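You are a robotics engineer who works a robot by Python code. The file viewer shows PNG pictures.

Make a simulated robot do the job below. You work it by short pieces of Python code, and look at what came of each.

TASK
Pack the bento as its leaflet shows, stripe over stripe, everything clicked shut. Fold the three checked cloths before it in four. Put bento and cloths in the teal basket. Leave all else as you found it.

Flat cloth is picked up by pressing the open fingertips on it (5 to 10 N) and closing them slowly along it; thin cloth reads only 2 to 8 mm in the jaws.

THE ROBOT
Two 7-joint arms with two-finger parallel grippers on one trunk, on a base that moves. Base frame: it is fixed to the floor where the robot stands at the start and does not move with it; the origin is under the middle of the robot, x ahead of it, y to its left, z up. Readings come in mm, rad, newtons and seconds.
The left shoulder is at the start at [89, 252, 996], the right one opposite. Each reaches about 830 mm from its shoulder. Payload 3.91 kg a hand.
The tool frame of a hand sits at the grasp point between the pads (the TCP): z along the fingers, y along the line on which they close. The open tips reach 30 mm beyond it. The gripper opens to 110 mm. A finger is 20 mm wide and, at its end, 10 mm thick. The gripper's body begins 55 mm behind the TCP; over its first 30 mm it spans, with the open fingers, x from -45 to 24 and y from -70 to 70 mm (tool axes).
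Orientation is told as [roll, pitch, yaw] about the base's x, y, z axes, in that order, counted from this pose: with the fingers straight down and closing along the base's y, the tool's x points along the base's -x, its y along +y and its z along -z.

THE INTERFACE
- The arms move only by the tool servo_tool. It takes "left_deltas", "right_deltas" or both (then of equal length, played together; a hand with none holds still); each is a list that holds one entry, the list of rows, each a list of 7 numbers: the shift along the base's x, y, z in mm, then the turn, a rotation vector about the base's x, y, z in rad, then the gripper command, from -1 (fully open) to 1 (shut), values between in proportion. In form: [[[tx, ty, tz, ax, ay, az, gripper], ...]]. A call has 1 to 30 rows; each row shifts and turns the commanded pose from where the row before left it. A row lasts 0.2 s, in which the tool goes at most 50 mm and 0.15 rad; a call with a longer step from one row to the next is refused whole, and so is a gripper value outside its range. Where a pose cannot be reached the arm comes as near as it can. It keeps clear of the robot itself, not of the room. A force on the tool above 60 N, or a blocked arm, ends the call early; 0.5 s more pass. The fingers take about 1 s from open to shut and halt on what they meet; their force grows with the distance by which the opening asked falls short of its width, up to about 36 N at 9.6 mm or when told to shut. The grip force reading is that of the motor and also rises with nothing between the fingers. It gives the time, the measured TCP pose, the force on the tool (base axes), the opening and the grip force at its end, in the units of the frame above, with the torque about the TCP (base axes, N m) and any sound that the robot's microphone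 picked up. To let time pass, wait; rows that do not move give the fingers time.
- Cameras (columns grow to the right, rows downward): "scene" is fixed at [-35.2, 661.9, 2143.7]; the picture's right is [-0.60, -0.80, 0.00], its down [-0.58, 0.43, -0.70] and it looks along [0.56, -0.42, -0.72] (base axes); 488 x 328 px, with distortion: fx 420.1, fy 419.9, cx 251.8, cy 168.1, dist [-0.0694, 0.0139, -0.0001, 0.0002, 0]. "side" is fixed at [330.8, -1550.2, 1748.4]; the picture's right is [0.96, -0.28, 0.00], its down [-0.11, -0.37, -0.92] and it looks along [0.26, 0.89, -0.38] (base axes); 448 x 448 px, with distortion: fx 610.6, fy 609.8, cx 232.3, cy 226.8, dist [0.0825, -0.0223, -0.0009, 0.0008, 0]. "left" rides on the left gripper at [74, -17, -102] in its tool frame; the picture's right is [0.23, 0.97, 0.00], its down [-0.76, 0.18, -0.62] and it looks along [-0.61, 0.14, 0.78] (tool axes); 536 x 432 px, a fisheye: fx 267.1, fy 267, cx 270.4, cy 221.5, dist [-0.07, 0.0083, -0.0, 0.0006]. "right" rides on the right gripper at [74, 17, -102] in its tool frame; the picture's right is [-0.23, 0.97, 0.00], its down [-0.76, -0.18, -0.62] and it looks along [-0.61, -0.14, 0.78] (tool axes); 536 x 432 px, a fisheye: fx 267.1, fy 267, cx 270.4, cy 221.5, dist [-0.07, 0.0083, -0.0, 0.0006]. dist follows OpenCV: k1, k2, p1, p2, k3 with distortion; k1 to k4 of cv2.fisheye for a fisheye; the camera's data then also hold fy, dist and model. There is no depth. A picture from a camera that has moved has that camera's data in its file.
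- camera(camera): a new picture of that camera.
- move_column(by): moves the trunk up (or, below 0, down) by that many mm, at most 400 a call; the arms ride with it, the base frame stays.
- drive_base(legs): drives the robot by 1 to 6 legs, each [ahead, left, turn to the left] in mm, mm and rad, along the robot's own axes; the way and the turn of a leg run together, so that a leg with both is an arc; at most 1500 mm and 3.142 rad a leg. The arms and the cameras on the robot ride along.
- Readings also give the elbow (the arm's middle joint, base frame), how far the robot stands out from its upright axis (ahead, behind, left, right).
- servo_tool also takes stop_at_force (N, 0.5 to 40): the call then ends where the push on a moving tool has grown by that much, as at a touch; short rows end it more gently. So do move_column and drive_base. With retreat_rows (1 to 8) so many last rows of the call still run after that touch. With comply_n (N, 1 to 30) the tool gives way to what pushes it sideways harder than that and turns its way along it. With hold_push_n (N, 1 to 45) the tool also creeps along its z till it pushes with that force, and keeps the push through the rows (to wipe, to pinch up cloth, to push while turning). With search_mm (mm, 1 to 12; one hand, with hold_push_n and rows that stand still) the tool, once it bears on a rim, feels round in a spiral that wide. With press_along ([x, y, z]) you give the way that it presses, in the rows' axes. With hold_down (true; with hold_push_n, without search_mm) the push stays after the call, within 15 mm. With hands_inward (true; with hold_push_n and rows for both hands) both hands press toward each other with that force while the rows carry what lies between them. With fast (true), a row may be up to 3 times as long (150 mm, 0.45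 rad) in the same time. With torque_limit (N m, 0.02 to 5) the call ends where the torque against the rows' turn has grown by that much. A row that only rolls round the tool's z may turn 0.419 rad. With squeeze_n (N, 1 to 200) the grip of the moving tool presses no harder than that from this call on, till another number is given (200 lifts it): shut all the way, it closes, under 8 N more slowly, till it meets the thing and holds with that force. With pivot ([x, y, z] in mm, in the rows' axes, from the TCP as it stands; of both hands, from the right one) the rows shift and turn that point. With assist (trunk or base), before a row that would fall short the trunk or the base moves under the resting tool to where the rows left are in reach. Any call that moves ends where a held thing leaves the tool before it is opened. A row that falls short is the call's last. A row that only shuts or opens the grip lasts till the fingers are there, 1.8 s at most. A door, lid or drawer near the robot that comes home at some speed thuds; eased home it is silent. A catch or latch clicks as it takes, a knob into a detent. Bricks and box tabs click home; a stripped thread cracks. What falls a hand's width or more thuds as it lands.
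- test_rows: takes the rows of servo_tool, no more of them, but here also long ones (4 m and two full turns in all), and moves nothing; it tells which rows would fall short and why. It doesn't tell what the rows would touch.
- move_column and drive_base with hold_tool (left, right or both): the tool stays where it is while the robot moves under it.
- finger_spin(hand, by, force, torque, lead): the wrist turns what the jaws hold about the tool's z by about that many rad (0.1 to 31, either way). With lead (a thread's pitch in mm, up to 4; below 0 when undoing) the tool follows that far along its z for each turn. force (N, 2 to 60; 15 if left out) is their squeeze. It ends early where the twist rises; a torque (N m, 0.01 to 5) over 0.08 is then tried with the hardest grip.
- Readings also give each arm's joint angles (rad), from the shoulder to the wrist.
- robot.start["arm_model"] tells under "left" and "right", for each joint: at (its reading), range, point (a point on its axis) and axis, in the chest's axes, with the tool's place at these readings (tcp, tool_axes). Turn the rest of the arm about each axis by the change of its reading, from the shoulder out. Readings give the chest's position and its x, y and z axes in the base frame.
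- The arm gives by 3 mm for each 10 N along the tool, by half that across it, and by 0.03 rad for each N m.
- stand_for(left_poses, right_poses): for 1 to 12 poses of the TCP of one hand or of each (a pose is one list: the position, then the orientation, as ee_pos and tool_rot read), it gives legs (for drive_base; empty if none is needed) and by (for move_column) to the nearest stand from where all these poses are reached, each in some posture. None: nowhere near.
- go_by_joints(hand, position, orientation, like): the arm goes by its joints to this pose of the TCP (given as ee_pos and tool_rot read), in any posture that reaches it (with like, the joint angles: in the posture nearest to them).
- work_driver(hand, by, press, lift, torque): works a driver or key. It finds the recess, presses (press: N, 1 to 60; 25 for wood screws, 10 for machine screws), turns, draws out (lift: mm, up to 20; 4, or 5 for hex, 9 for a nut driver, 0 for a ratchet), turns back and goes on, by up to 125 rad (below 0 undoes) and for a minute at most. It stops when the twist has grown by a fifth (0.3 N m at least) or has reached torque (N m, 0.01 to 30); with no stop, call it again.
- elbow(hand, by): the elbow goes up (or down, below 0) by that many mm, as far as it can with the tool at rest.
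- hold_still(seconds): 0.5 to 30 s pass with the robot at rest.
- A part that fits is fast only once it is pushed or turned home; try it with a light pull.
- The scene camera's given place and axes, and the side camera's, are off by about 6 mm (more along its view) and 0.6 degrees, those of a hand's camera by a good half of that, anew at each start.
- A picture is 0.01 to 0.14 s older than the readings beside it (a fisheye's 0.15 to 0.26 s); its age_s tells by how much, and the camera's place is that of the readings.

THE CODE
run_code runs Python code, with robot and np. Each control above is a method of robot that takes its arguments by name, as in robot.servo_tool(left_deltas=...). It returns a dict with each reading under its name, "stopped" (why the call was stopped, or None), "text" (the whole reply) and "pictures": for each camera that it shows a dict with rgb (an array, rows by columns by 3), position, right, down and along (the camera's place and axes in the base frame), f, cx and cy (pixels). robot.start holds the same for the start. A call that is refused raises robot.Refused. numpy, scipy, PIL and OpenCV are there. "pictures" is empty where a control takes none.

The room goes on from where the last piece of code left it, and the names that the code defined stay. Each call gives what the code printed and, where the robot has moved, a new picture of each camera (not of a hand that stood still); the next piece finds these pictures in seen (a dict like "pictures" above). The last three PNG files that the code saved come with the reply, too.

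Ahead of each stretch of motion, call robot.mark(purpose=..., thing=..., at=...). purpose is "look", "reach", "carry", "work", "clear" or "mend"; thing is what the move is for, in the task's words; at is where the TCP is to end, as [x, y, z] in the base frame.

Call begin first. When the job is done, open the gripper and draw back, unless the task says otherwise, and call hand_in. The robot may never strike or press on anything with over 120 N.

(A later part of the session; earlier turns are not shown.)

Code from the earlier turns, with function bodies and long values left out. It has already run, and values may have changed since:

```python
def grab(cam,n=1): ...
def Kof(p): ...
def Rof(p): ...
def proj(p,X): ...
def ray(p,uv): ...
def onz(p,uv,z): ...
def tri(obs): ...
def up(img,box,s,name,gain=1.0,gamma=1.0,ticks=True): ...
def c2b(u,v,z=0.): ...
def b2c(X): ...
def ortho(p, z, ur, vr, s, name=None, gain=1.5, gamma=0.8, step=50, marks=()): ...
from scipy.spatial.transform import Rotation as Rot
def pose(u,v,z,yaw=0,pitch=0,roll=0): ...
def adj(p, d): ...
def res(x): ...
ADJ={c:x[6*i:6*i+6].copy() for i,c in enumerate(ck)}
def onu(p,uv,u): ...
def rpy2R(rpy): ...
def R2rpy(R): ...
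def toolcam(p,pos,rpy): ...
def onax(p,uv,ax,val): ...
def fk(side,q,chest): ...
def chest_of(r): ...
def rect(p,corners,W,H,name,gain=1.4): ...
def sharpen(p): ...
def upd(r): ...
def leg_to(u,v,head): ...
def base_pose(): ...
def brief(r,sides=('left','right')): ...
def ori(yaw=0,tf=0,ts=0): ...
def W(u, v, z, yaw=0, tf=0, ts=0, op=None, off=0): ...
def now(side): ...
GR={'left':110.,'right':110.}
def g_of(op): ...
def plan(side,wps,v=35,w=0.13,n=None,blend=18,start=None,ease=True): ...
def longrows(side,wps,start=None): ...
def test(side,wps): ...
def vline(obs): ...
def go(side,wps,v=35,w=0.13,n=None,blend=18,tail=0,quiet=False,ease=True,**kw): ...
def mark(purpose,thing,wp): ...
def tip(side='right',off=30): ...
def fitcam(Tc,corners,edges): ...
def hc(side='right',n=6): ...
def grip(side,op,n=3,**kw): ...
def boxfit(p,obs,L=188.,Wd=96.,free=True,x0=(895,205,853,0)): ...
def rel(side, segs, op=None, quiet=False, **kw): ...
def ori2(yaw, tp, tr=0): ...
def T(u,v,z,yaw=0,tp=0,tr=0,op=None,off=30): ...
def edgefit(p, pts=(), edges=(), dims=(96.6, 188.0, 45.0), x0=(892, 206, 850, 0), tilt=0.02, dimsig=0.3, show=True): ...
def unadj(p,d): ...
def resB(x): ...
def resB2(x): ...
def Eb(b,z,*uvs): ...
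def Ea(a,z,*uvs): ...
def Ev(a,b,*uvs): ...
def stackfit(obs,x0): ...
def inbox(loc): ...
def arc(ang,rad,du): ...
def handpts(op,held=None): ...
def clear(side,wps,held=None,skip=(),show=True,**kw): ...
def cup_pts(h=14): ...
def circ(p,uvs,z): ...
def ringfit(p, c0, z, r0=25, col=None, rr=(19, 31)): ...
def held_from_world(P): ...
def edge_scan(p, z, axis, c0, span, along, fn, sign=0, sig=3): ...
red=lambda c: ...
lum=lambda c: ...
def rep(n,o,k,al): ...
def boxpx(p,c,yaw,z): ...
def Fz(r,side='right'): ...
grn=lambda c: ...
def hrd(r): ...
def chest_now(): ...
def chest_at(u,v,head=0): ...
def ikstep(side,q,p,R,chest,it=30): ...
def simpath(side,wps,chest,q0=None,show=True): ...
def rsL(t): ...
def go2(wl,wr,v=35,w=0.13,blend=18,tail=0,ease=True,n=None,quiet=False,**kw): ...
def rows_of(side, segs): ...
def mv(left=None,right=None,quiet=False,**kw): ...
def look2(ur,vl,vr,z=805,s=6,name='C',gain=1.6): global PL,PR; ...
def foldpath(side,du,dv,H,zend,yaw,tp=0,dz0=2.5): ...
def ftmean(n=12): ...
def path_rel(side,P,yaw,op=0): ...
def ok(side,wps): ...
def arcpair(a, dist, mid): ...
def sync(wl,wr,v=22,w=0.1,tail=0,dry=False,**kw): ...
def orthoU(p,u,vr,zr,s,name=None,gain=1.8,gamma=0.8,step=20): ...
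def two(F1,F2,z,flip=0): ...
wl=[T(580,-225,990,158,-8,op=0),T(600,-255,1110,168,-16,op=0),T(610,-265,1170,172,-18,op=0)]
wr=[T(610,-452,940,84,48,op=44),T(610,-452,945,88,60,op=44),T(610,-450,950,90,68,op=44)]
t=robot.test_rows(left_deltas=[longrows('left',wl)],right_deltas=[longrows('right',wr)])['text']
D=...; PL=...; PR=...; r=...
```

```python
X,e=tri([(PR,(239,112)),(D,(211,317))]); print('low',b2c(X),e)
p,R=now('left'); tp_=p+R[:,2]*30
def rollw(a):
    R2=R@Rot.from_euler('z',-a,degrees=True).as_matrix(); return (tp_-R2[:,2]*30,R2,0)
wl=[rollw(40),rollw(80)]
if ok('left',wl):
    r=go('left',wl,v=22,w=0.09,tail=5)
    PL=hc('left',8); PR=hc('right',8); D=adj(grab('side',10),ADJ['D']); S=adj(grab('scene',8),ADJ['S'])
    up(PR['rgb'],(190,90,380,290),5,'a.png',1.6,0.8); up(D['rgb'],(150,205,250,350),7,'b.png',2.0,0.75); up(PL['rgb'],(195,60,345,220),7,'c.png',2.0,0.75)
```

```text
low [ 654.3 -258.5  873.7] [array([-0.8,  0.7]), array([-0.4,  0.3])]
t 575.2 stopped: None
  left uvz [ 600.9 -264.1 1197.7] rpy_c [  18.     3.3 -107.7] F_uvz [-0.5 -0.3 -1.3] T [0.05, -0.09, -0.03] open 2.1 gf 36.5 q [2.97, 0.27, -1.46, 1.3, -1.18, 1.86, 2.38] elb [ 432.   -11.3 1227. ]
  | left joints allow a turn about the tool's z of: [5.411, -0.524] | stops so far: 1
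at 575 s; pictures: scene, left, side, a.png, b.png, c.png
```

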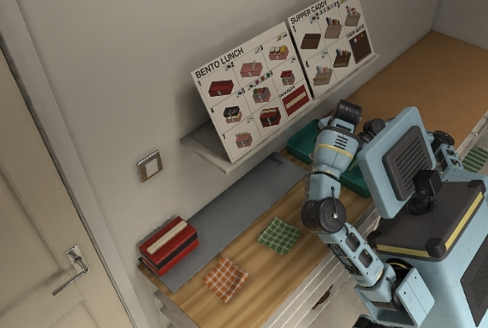

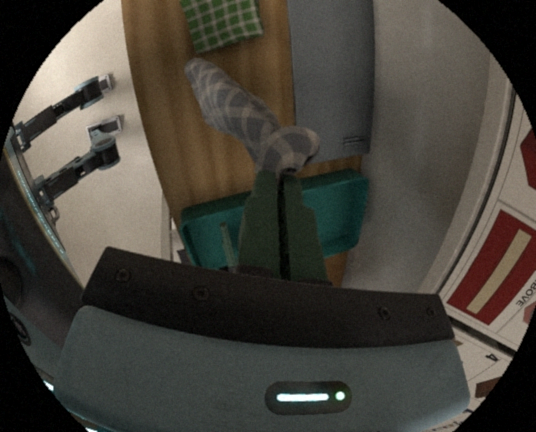

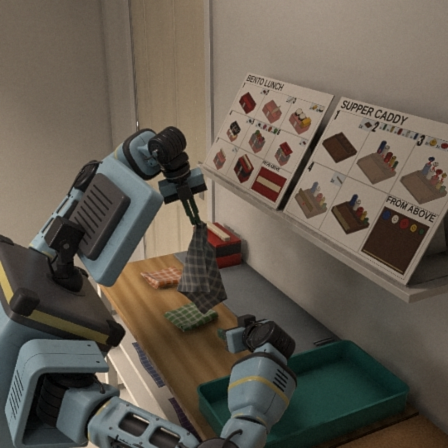

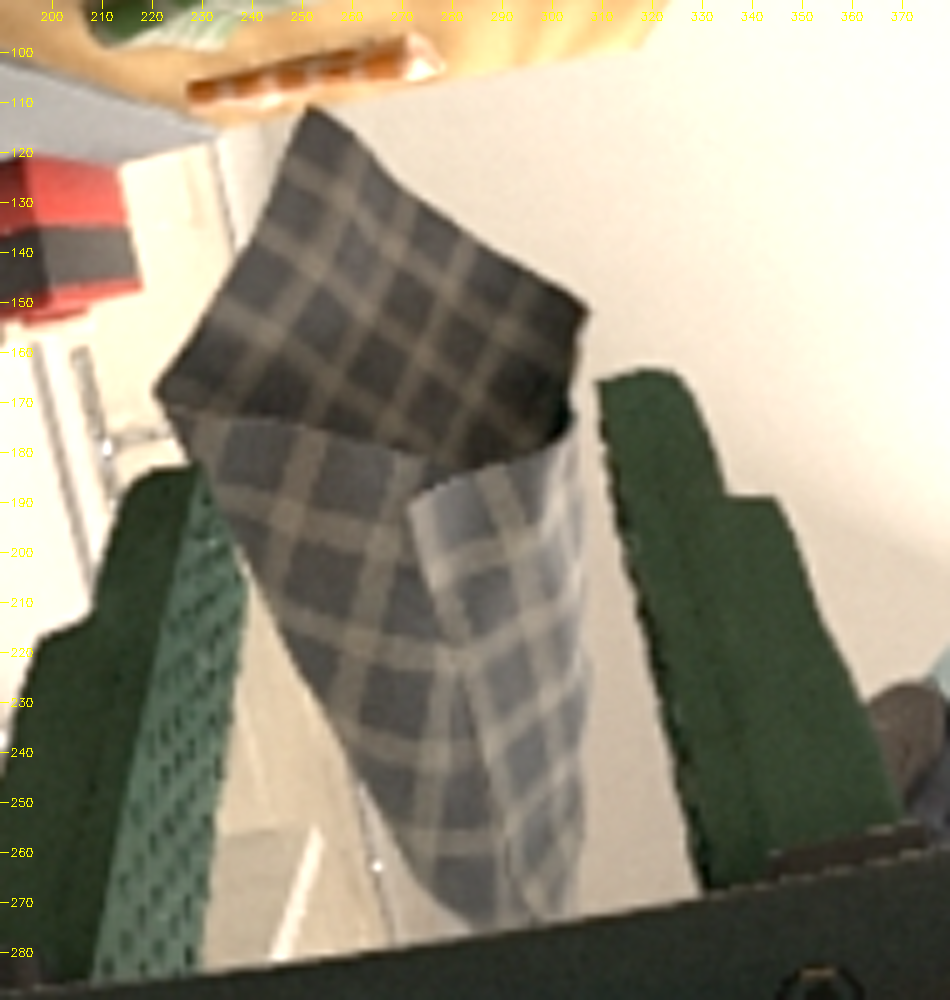

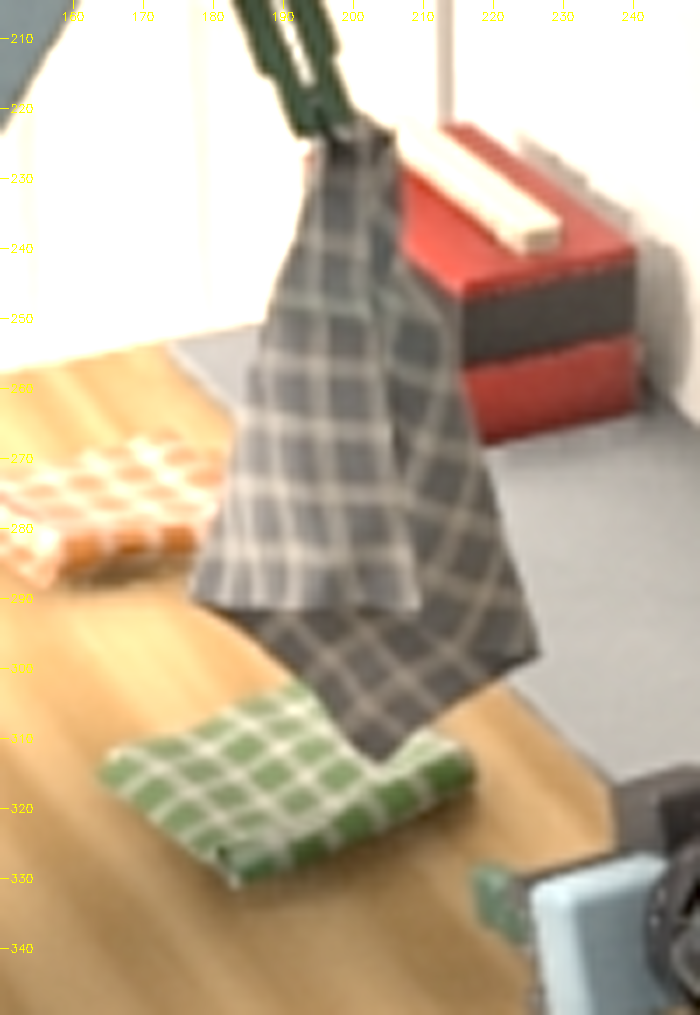

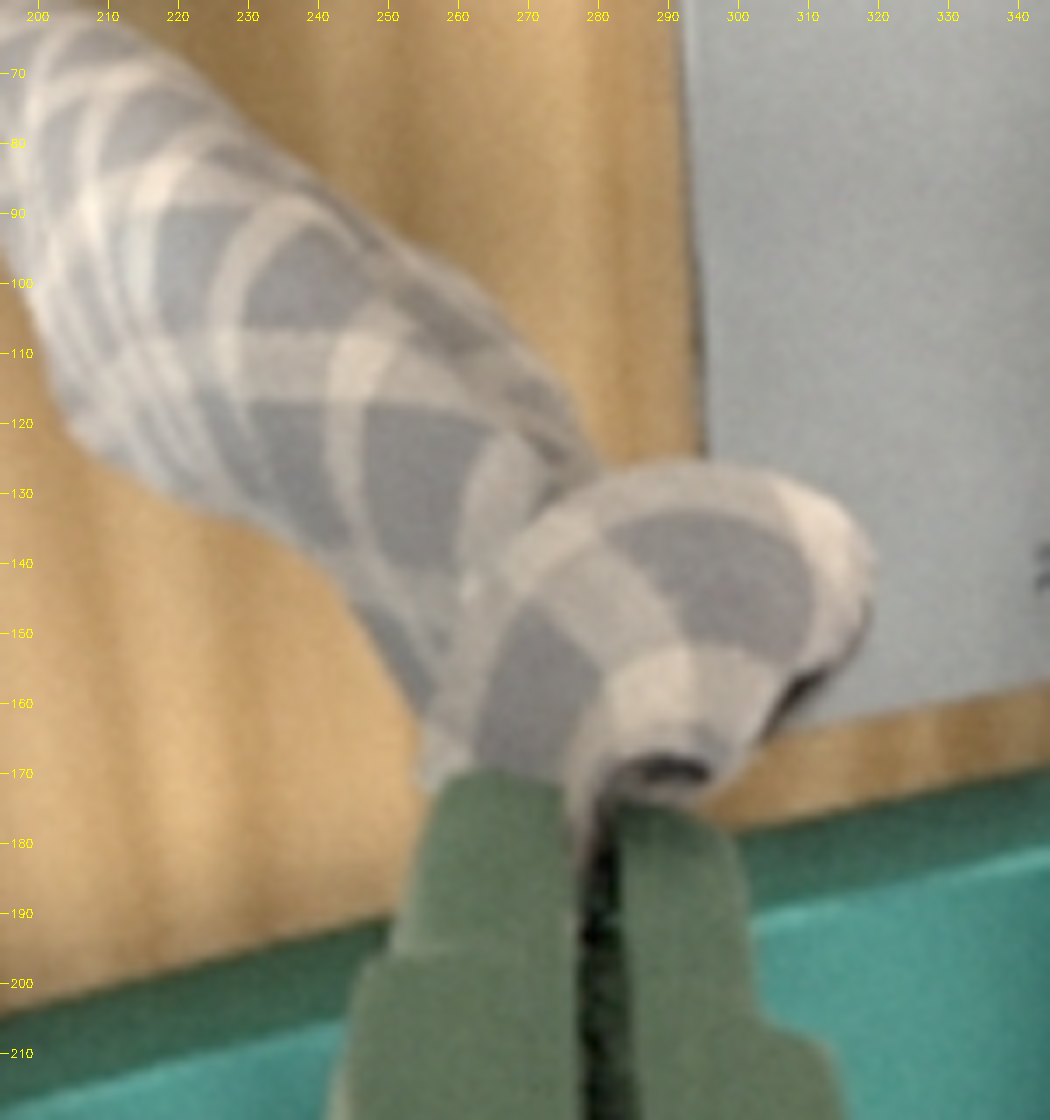

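```python
up(PR['rgb'],(215,140,315,230),12,'a.png',1.8,0.8); up(D['rgb'],(170,265,232,318),18,'b.png',2.4,0.75)
for nm,o in [('corner',[(PR,(271,191)),(D,(209.5,291.5))]),('s1',[(PR,(288,183)),(D,(199.5,291.7))]),('s2',[(PR,(301,178)),(D,(192,291.5))]),('left',[(PR,(307,152)),(D,(176.5,290.5))]),('low',[(PR,(252,111)),(D,(204,313.5))]),('right',[(PR,(221,168)),(D,(227,298))]),('in1',[(PR,(250,175)),(D,(213,303))])]:
    X,e=tri(o); print(nm,b2c(X),e)
```

```text
corner [ 631.  -298.9  978.7] [array([-1.2,  0.9]), array([-0.6,  0.3])]
s1 [ 610.2 -282.3  975.5] [array([-0.8,  0.7]), array([-0.4,  0.3])]
s2 [ 593.8 -270.2  974.2] [array([-0.9,  0.8]), array([-0.4,  0.3])]
left [ 577.6 -200.2  947.2] [array([-1.,  1.]), array([-0.6,  0.6])]
low [ 642.1 -235.4  874.4] [array([-1.8,  1.8]), array([-0.9,  0.8])]
right [ 686.5 -289.9  940.5] [array([-1.9,  1.2]), array([-0.9,  0.3])]
in1 [ 641.9 -311.6  951.4] [array([ 4. , -2.8]), array([ 1.8, -0.9])]
at 575 s; pictures: a.png, b.png
```

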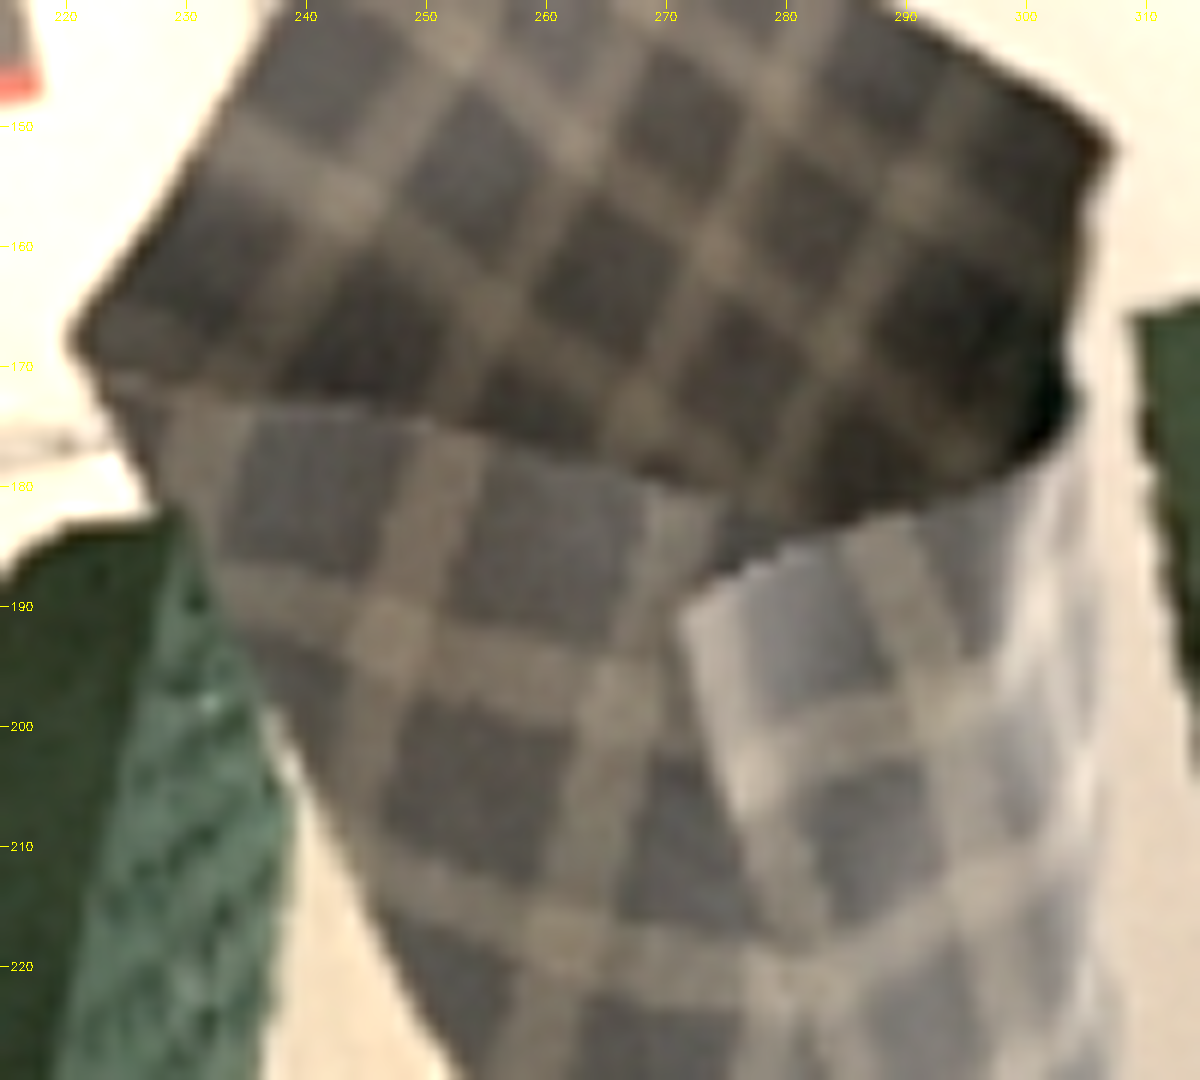

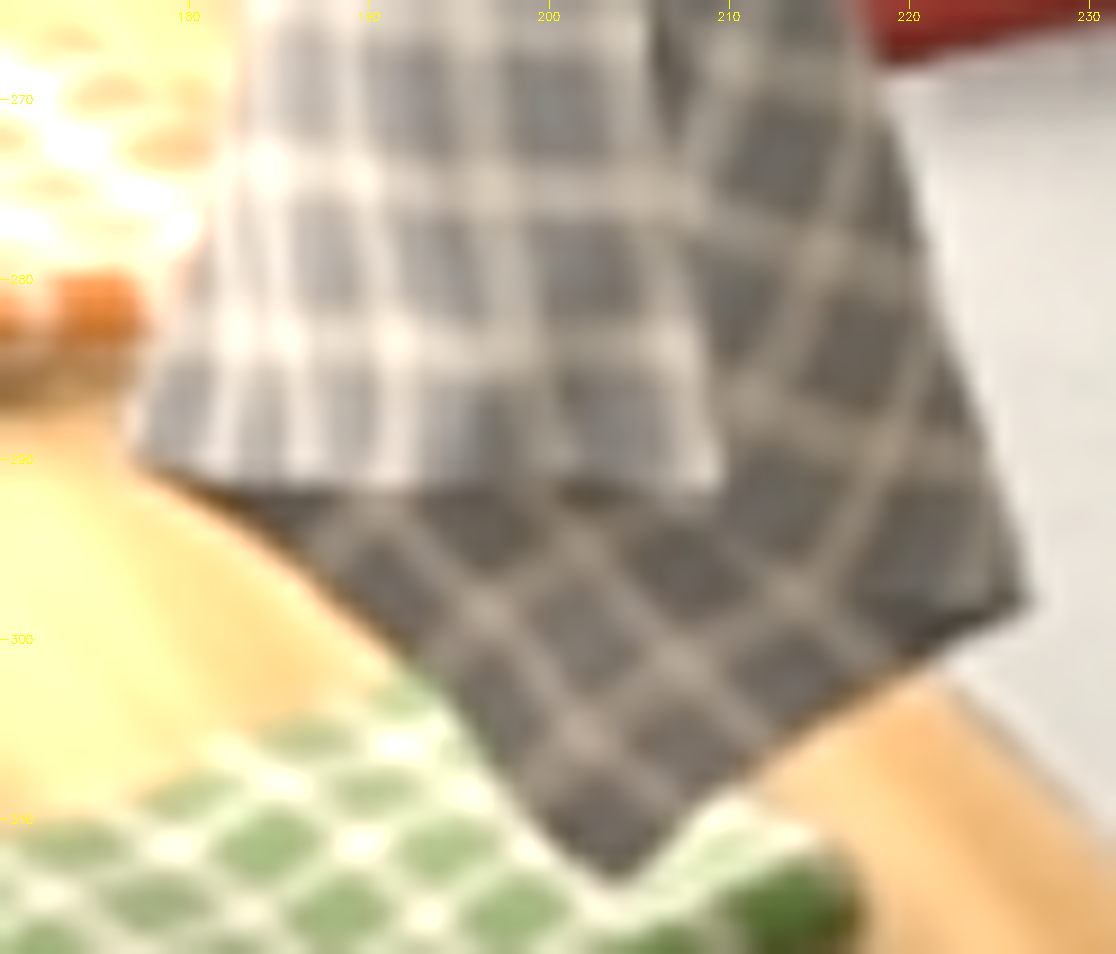

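```python
wl=[rollw(55),rollw(30)]
wr=[T(600,-400,975,90,73,op=38),T(594,-345,986,90,76,op=34)]
t=robot.test_rows(left_deltas=[longrows('left',wl)],right_deltas=[longrows('right',wr)])['text']; print(t)
if 'every row' in t and clear('right',wr)>5:
    mark('mend','grey checked cloth',T(594,-275,986,90,76))
    r=sync(wl,wr,v=22,w=0.09,tail=6)
    PL=hc('left',8); PR=hc('right',8); D=adj(grab('side',10),ADJ['D']); S=adj(grab('scene',8),ADJ['S'])
    up(PR['rgb'],(180,70,360,270),5,'a.png',1.8,0.8); up(D['rgb'],(165,250,240,325),13,'b.png',2.2,0.75); up(PL['rgb'],(195,60,400,220),5.5,'c.png',2.0,0.75)
```

```text
every row is in reach
clearance {}
rows 11 tip distance 201.0 287.0
t 578.7 stopped: None
  left uvz [ 600.8 -264.2 1198.3] rpy_c [   8.8   15.9 -156.9] F_uvz [-0.7  0.1 -0.3] T [-0.04, -0.09, 0.03] open 2.1 gf 35.6 q [2.91, 0.26, -1.37, 1.3, -1.25, 1.93, 1.53] elb [ 443.7  -14.5 1216. ]
  right uvz [ 594.2 -373.7  993.4] rpy_c [  1.3 -76.3  88.8] F_uvz [ 0.2  2.6 -7.3] T [0.91, 0.08, 0.0] open 34.8 gf 0.0 q [1.92, 0.83, -1.09, 1.98, 2.24, -0.73, -0.71] elb [ 433.2 -803.9  942.8]
  | left joints allow a turn about the tool's z of: [4.538, -1.396] | right joints allow a turn about the tool's z of: [4.189, -2.443] | stops so far: 1
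  tips [ 610.  -265.3 1169.8] [ 594.1 -344.5  986.3]
at 579 s; pictures: scene, right, left, side, a.png, b.png, c.png
```

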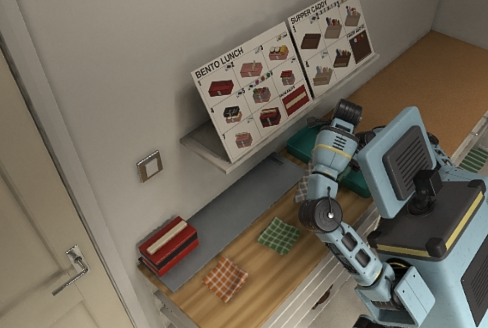

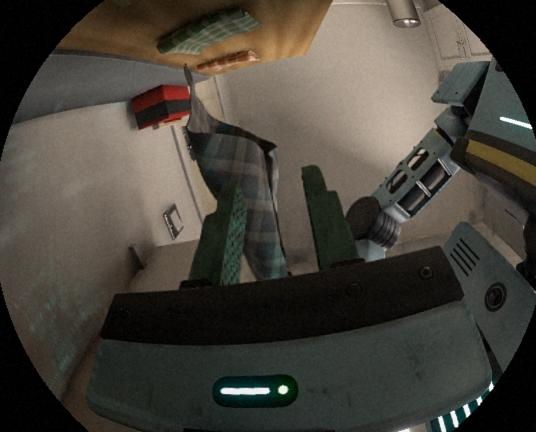

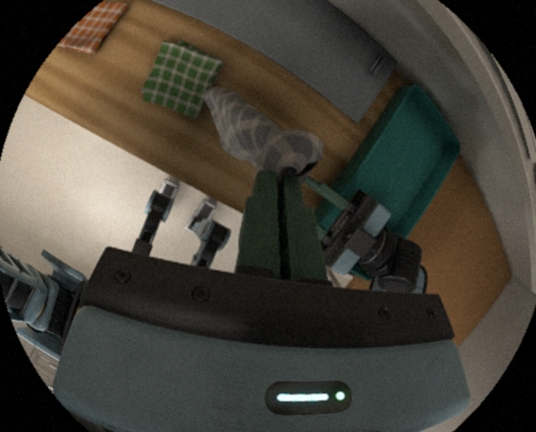

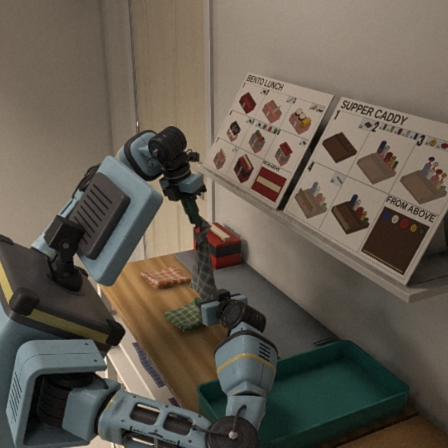

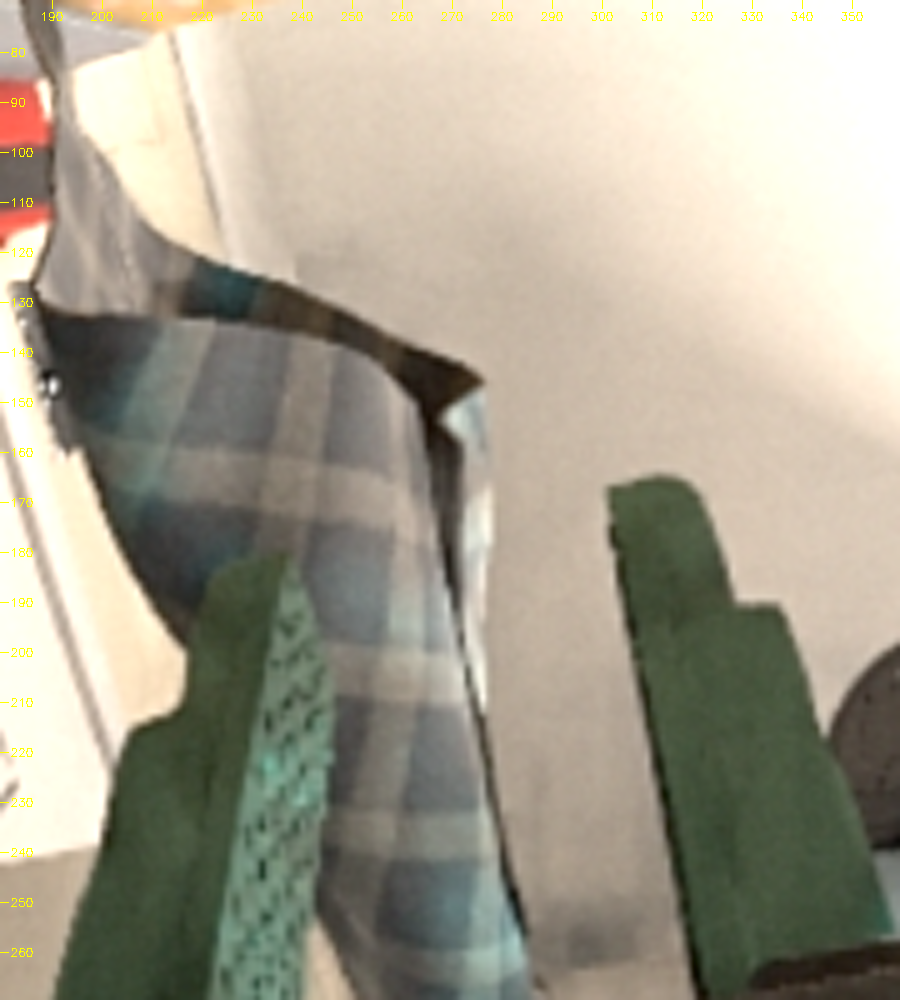

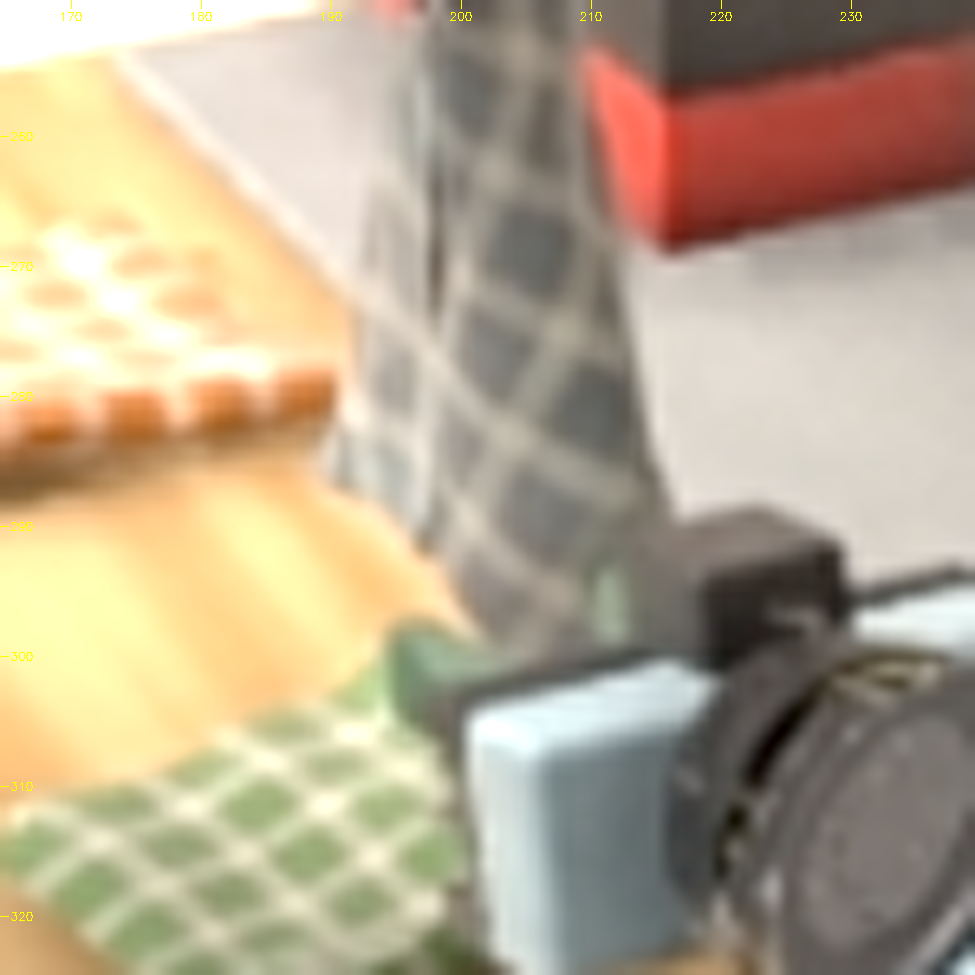

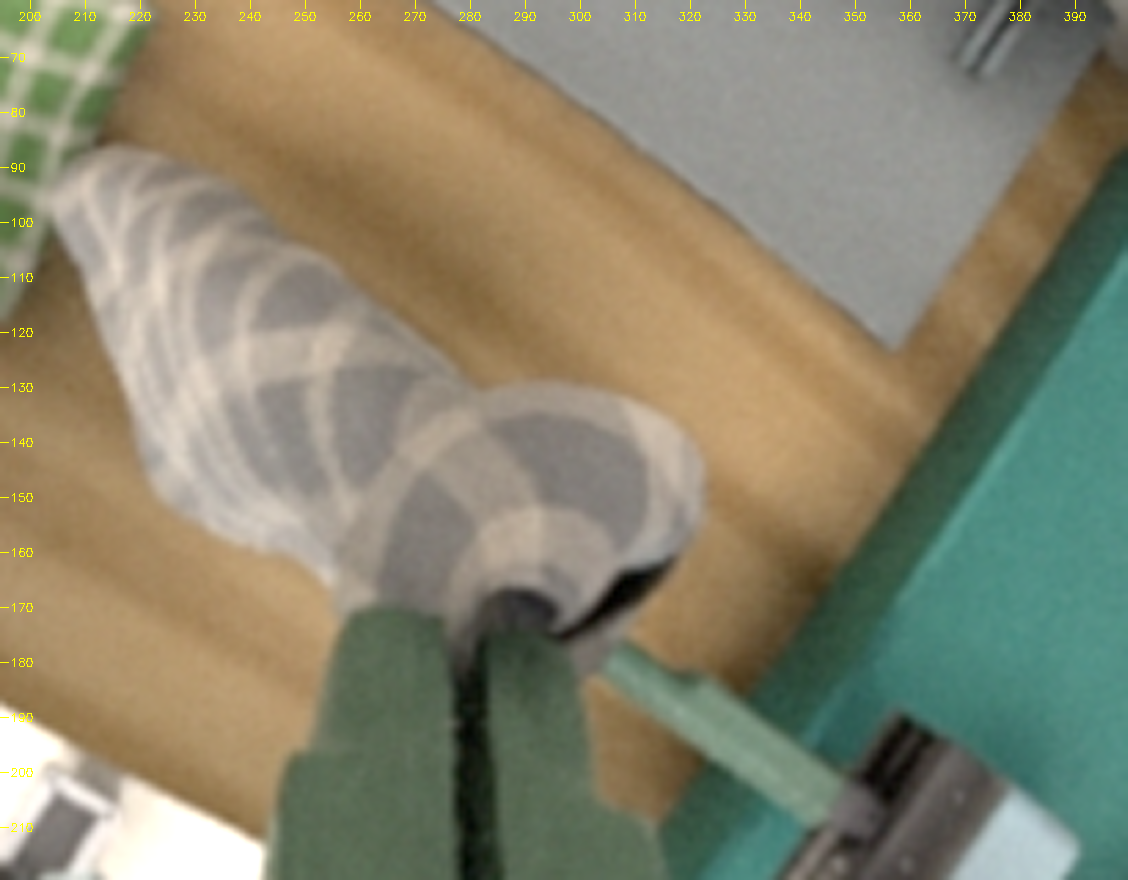

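```python
X,e=tri([(PR,(272,157)),(D,(197.5,292))]); print('corner',b2c(X),e)
X,e=tri([(PR,(276,146)),(D,(189,285))]); print('flap back',b2c(X),e)
print('cam',b2c(PR['position']))
for px in [(188,131),(210,133),(240,136),(258,145),(265,160)]:
    v=ray(PR,px)[0]; o=np.array(PR['position']); vc=b2c(v*1000)/1000; oc=b2c(o)
    print(px,[np.round(oc+vc*(vv-oc[1])/vc[1]).tolist() for vv in (-330,-300,-270,-250)])
for z in (978,):
    print([b2c(onz(PL,px,z)[0]).tolist() for px in [(225,148),(245,160),(256,167)]])
up(PR['rgb'],(225,120,300,200),14,'a.png',2.4,0.75)
```

```text
corner [ 598.  -291.5  981. ] [array([-3.7,  2.8]), array([-1.2,  0.7])]
flap back [ 595.6 -244.   980.2] [array([-2.4,  1.9]), array([-0.9,  0.6])]
cam [ 577.2 -489.8  941.4]
(188, 131) [[639.0, -330.0, 943.0], [650.0, -300.0, 943.0], [662.0, -270.0, 943.0], [670.0, -250.0, 943.0]]
(210, 133) [[625.0, -330.0, 948.0], [634.0, -300.0, 949.0], [643.0, -270.0, 950.0], [649.0, -250.0, 951.0]]
(240, 136) [[607.0, -330.0, 955.0], [613.0, -300.0, 957.0], [619.0, -270.0, 960.0], [622.0, -250.0, 961.0]]
(258, 145) [[598.0, -330.0, 963.0], [602.0, -300.0, 967.0], [606.0, -270.0, 971.0], [608.0, -250.0, 974.0]]
(265, 160) [[596.0, -330.0, 973.0], [599.0, -300.0, 979.0], [603.0, -270.0, 985.0], [605.0, -250.0, 989.0]]
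[[595.5405976912656, -251.19187493903735, 978.0], [594.9148422571216, -281.25887783688364, 978.0], [594.2523346930129, -298.41848957853006, 978.0]]
at 579 s; pictures: a.png
```

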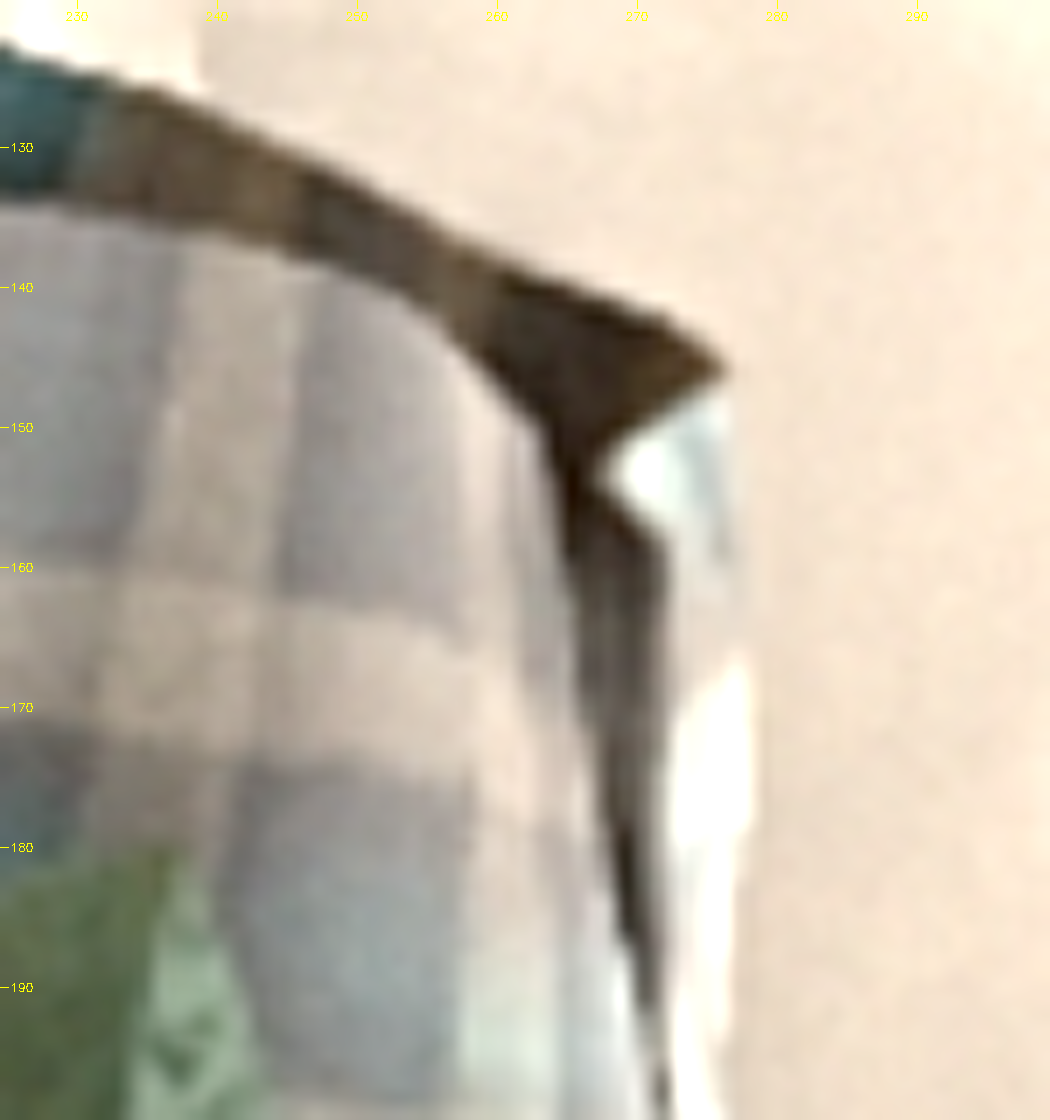

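```python
wr=[T(593,-318,989,90,76,op=20),T(593,-274,990,90,76,op=20)]
r=go('right',wr,v=11,w=0.08,blend=8,tail=4)
PR=hc('right',8); D=adj(grab('side',10),ADJ['D'])
up(PR['rgb'],(190,90,350,250),6,'a.png',2.2,0.75); up(D['rgb'],(165,250,240,325),13,'b.png',2.2,0.75)
```

```text
t 581.2 stopped: None
  right uvz [ 592.1 -303.2  997.1] rpy_c [ -0.7 -75.9  90.6] F_uvz [ 0.   2.5 -7.4] T [0.91, 0.06, -0.02] open 20.0 gf 0.2 q [2.03, 0.66, -1.22, 1.95, 2.09, -0.61, -0.55] elb [ 471.9 -758.5  959. ]
  | right joints allow a turn about the tool's z of: [4.014, -2.618] | stops so far: 1
at 582 s; pictures: scene, right, side, a.png, b.png
```

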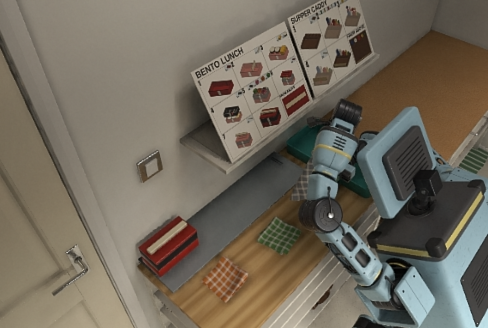

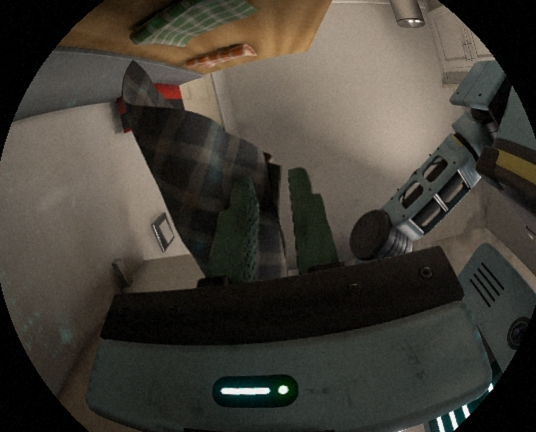

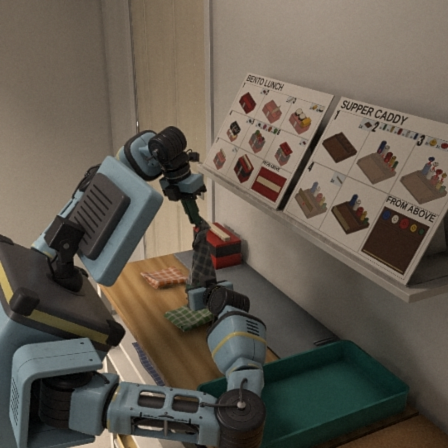

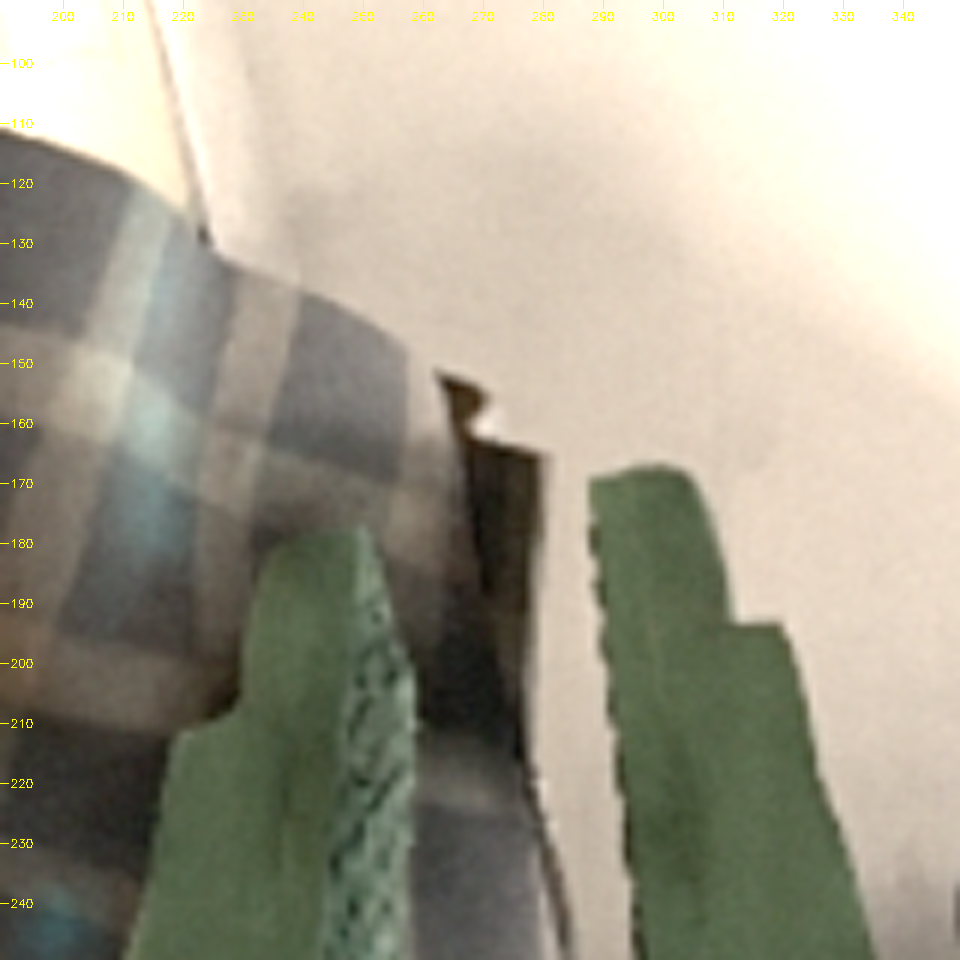

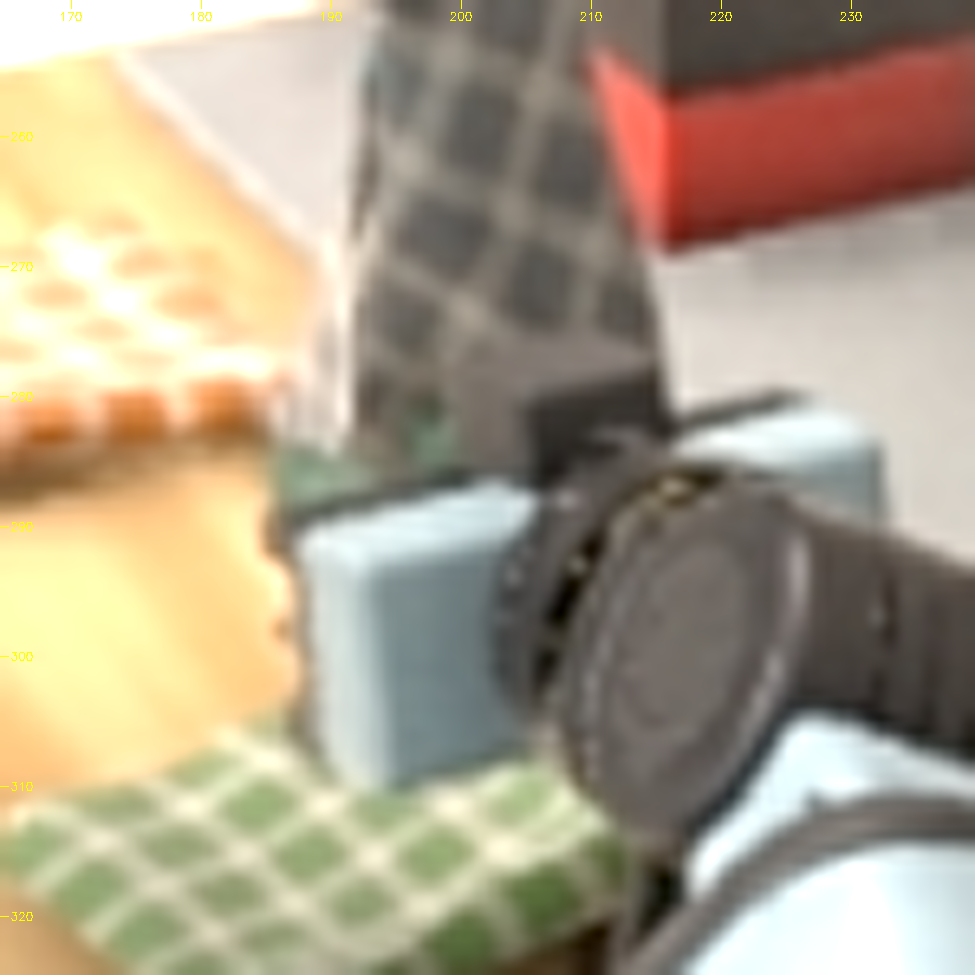

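```python
import time
pr=hc('right',6); pl=hc('left',6); ps=adj(grab('side',6),ADJ['D']); pc=adj(grab('scene',6),ADJ['S'])
up(pr['rgb'],(0,0,536,432),2,'r.png',1.2,0.8)
up(pl['rgb'],(0,0,536,432),2,'l.png',1.2,0.8)
q=proj(ps,c2b(600,-270,1020))[0]; print(q)
x,y=int(q[0]),int(q[1])
up(ps['rgb'],(max(x-80,0),max(y-90,0),x+80,y+100),5,'s.png',1.2,0.8)
print(tip('left'),tip('right'),GR)
```

```text
[193.3 275.9]
[ 609.9 -265.4 1169.8] [ 592.2 -274.1  989.8] {'left': 0, 'right': 20}
at 582 s; pictures: r.png, l.png, s.png
```

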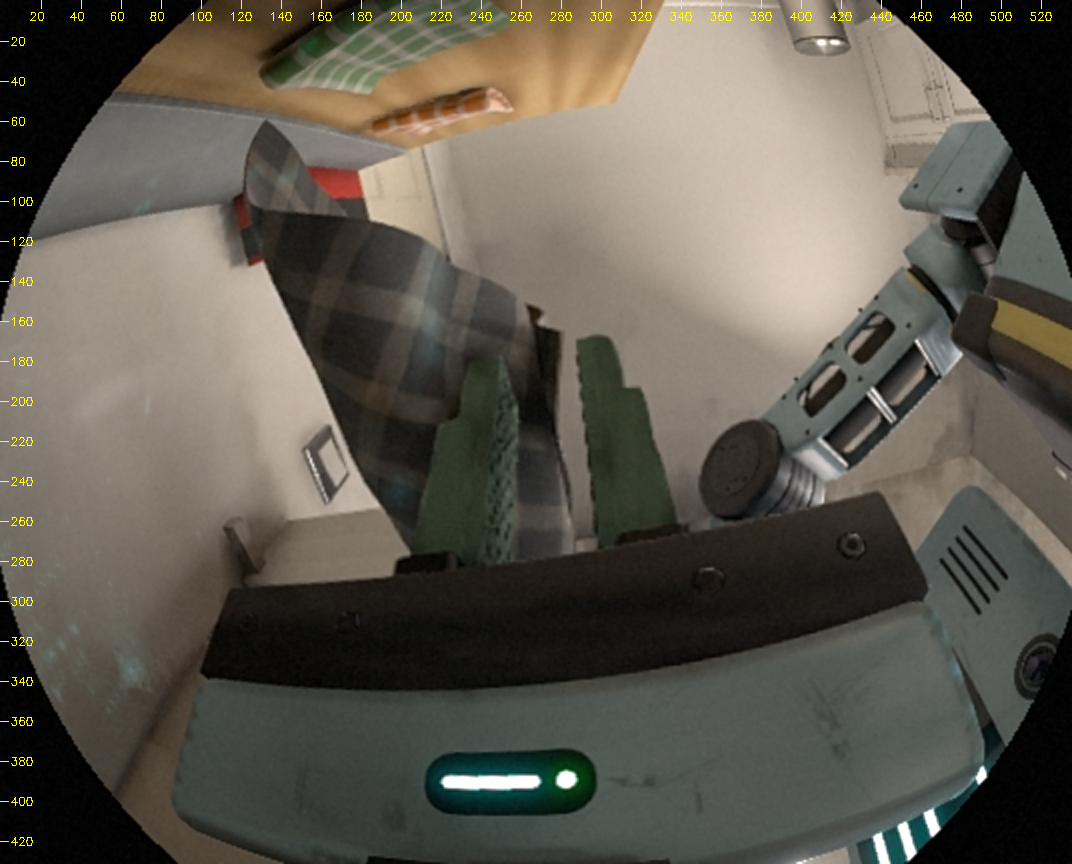

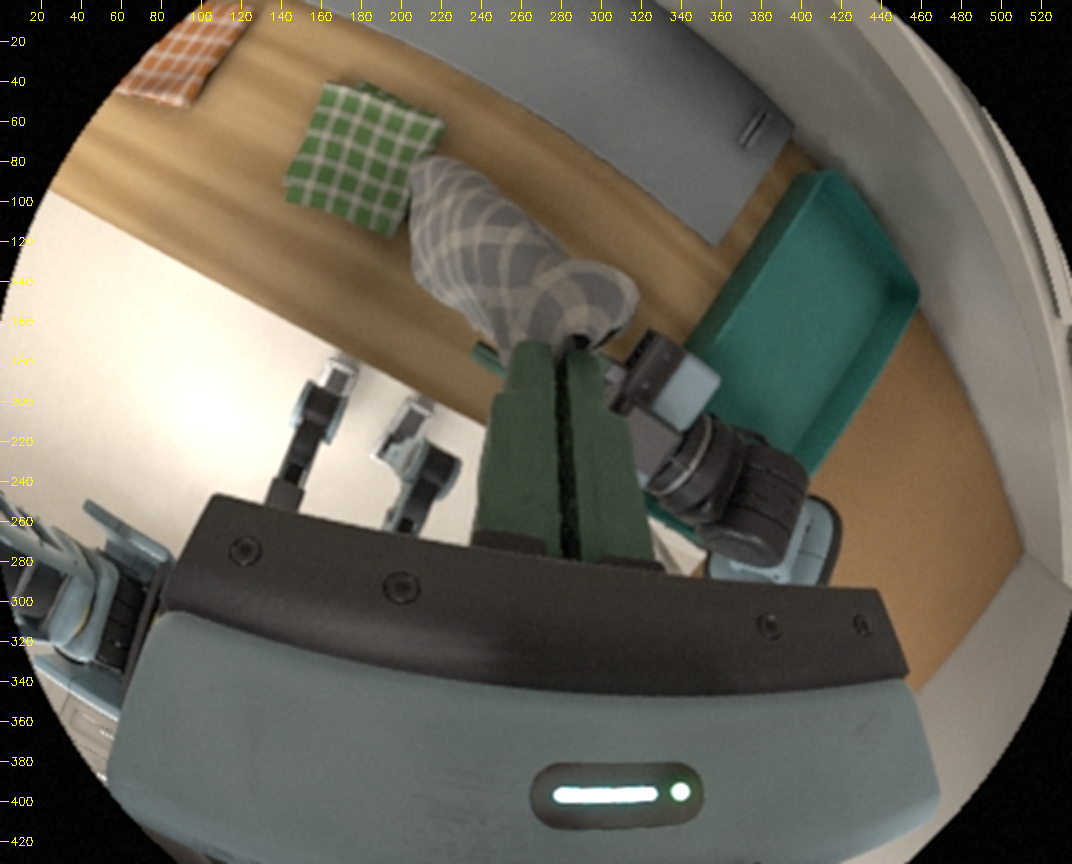

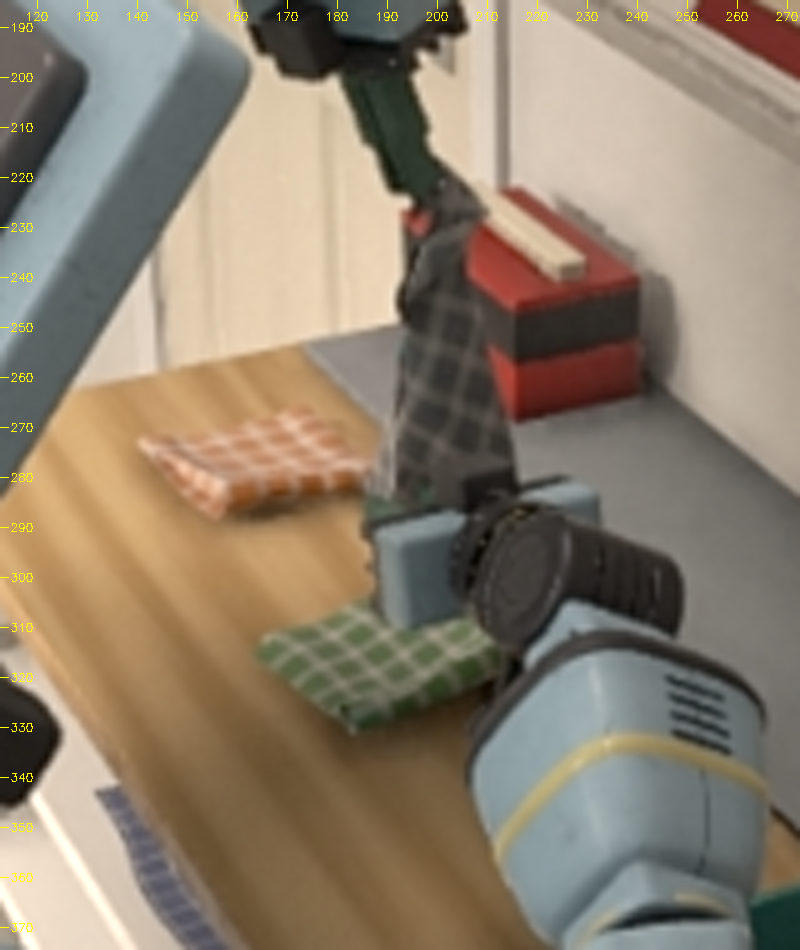

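```python
pr=hc('right',12)
up(pr['rgb'],(200,110,340,290),6,'r.png',2.2,0.7)
up(pl['rgb'],(190,60,340,210),6,'l.png',1.2,0.8)
q=proj(pc,c2b(600,-270,1020))[0]; print(q)
x,y=int(q[0]),int(q[1])
up(pc['rgb'],(max(x-60,0),max(y-70,0),x+60,y+70),7,'s.png',1.2,0.8)
p,Rr=now('right'); print(np.round([b2c(Rr[:,i]*100) for i in range(3)],1)); print(b2c(pr['position']))
for px in [(281,165),(268,152),(258,147),(295,168),(248,177)]:
    d=ray(pr,px)[0]; print(px,b2c(d*100))
```

```text
[319.6 183.5]
[[   0.3  -24.3  -97. ]
 [-100.     0.    -0.3]
 [   0.1   97.   -24.3]]
[ 575.9 -419.6  945.6]
(281, 165) [ 5.8 97.4 21.7]
(268, 152) [ 9.6 98.2 16. ]
(258, 147) [12.8 98.3 13.3]
(295, 168) [ 0.9 97.1 23.8]
(248, 177) [18.7 95.4 23.3]
at 582 s; pictures: r.png, l.png, s.png
```

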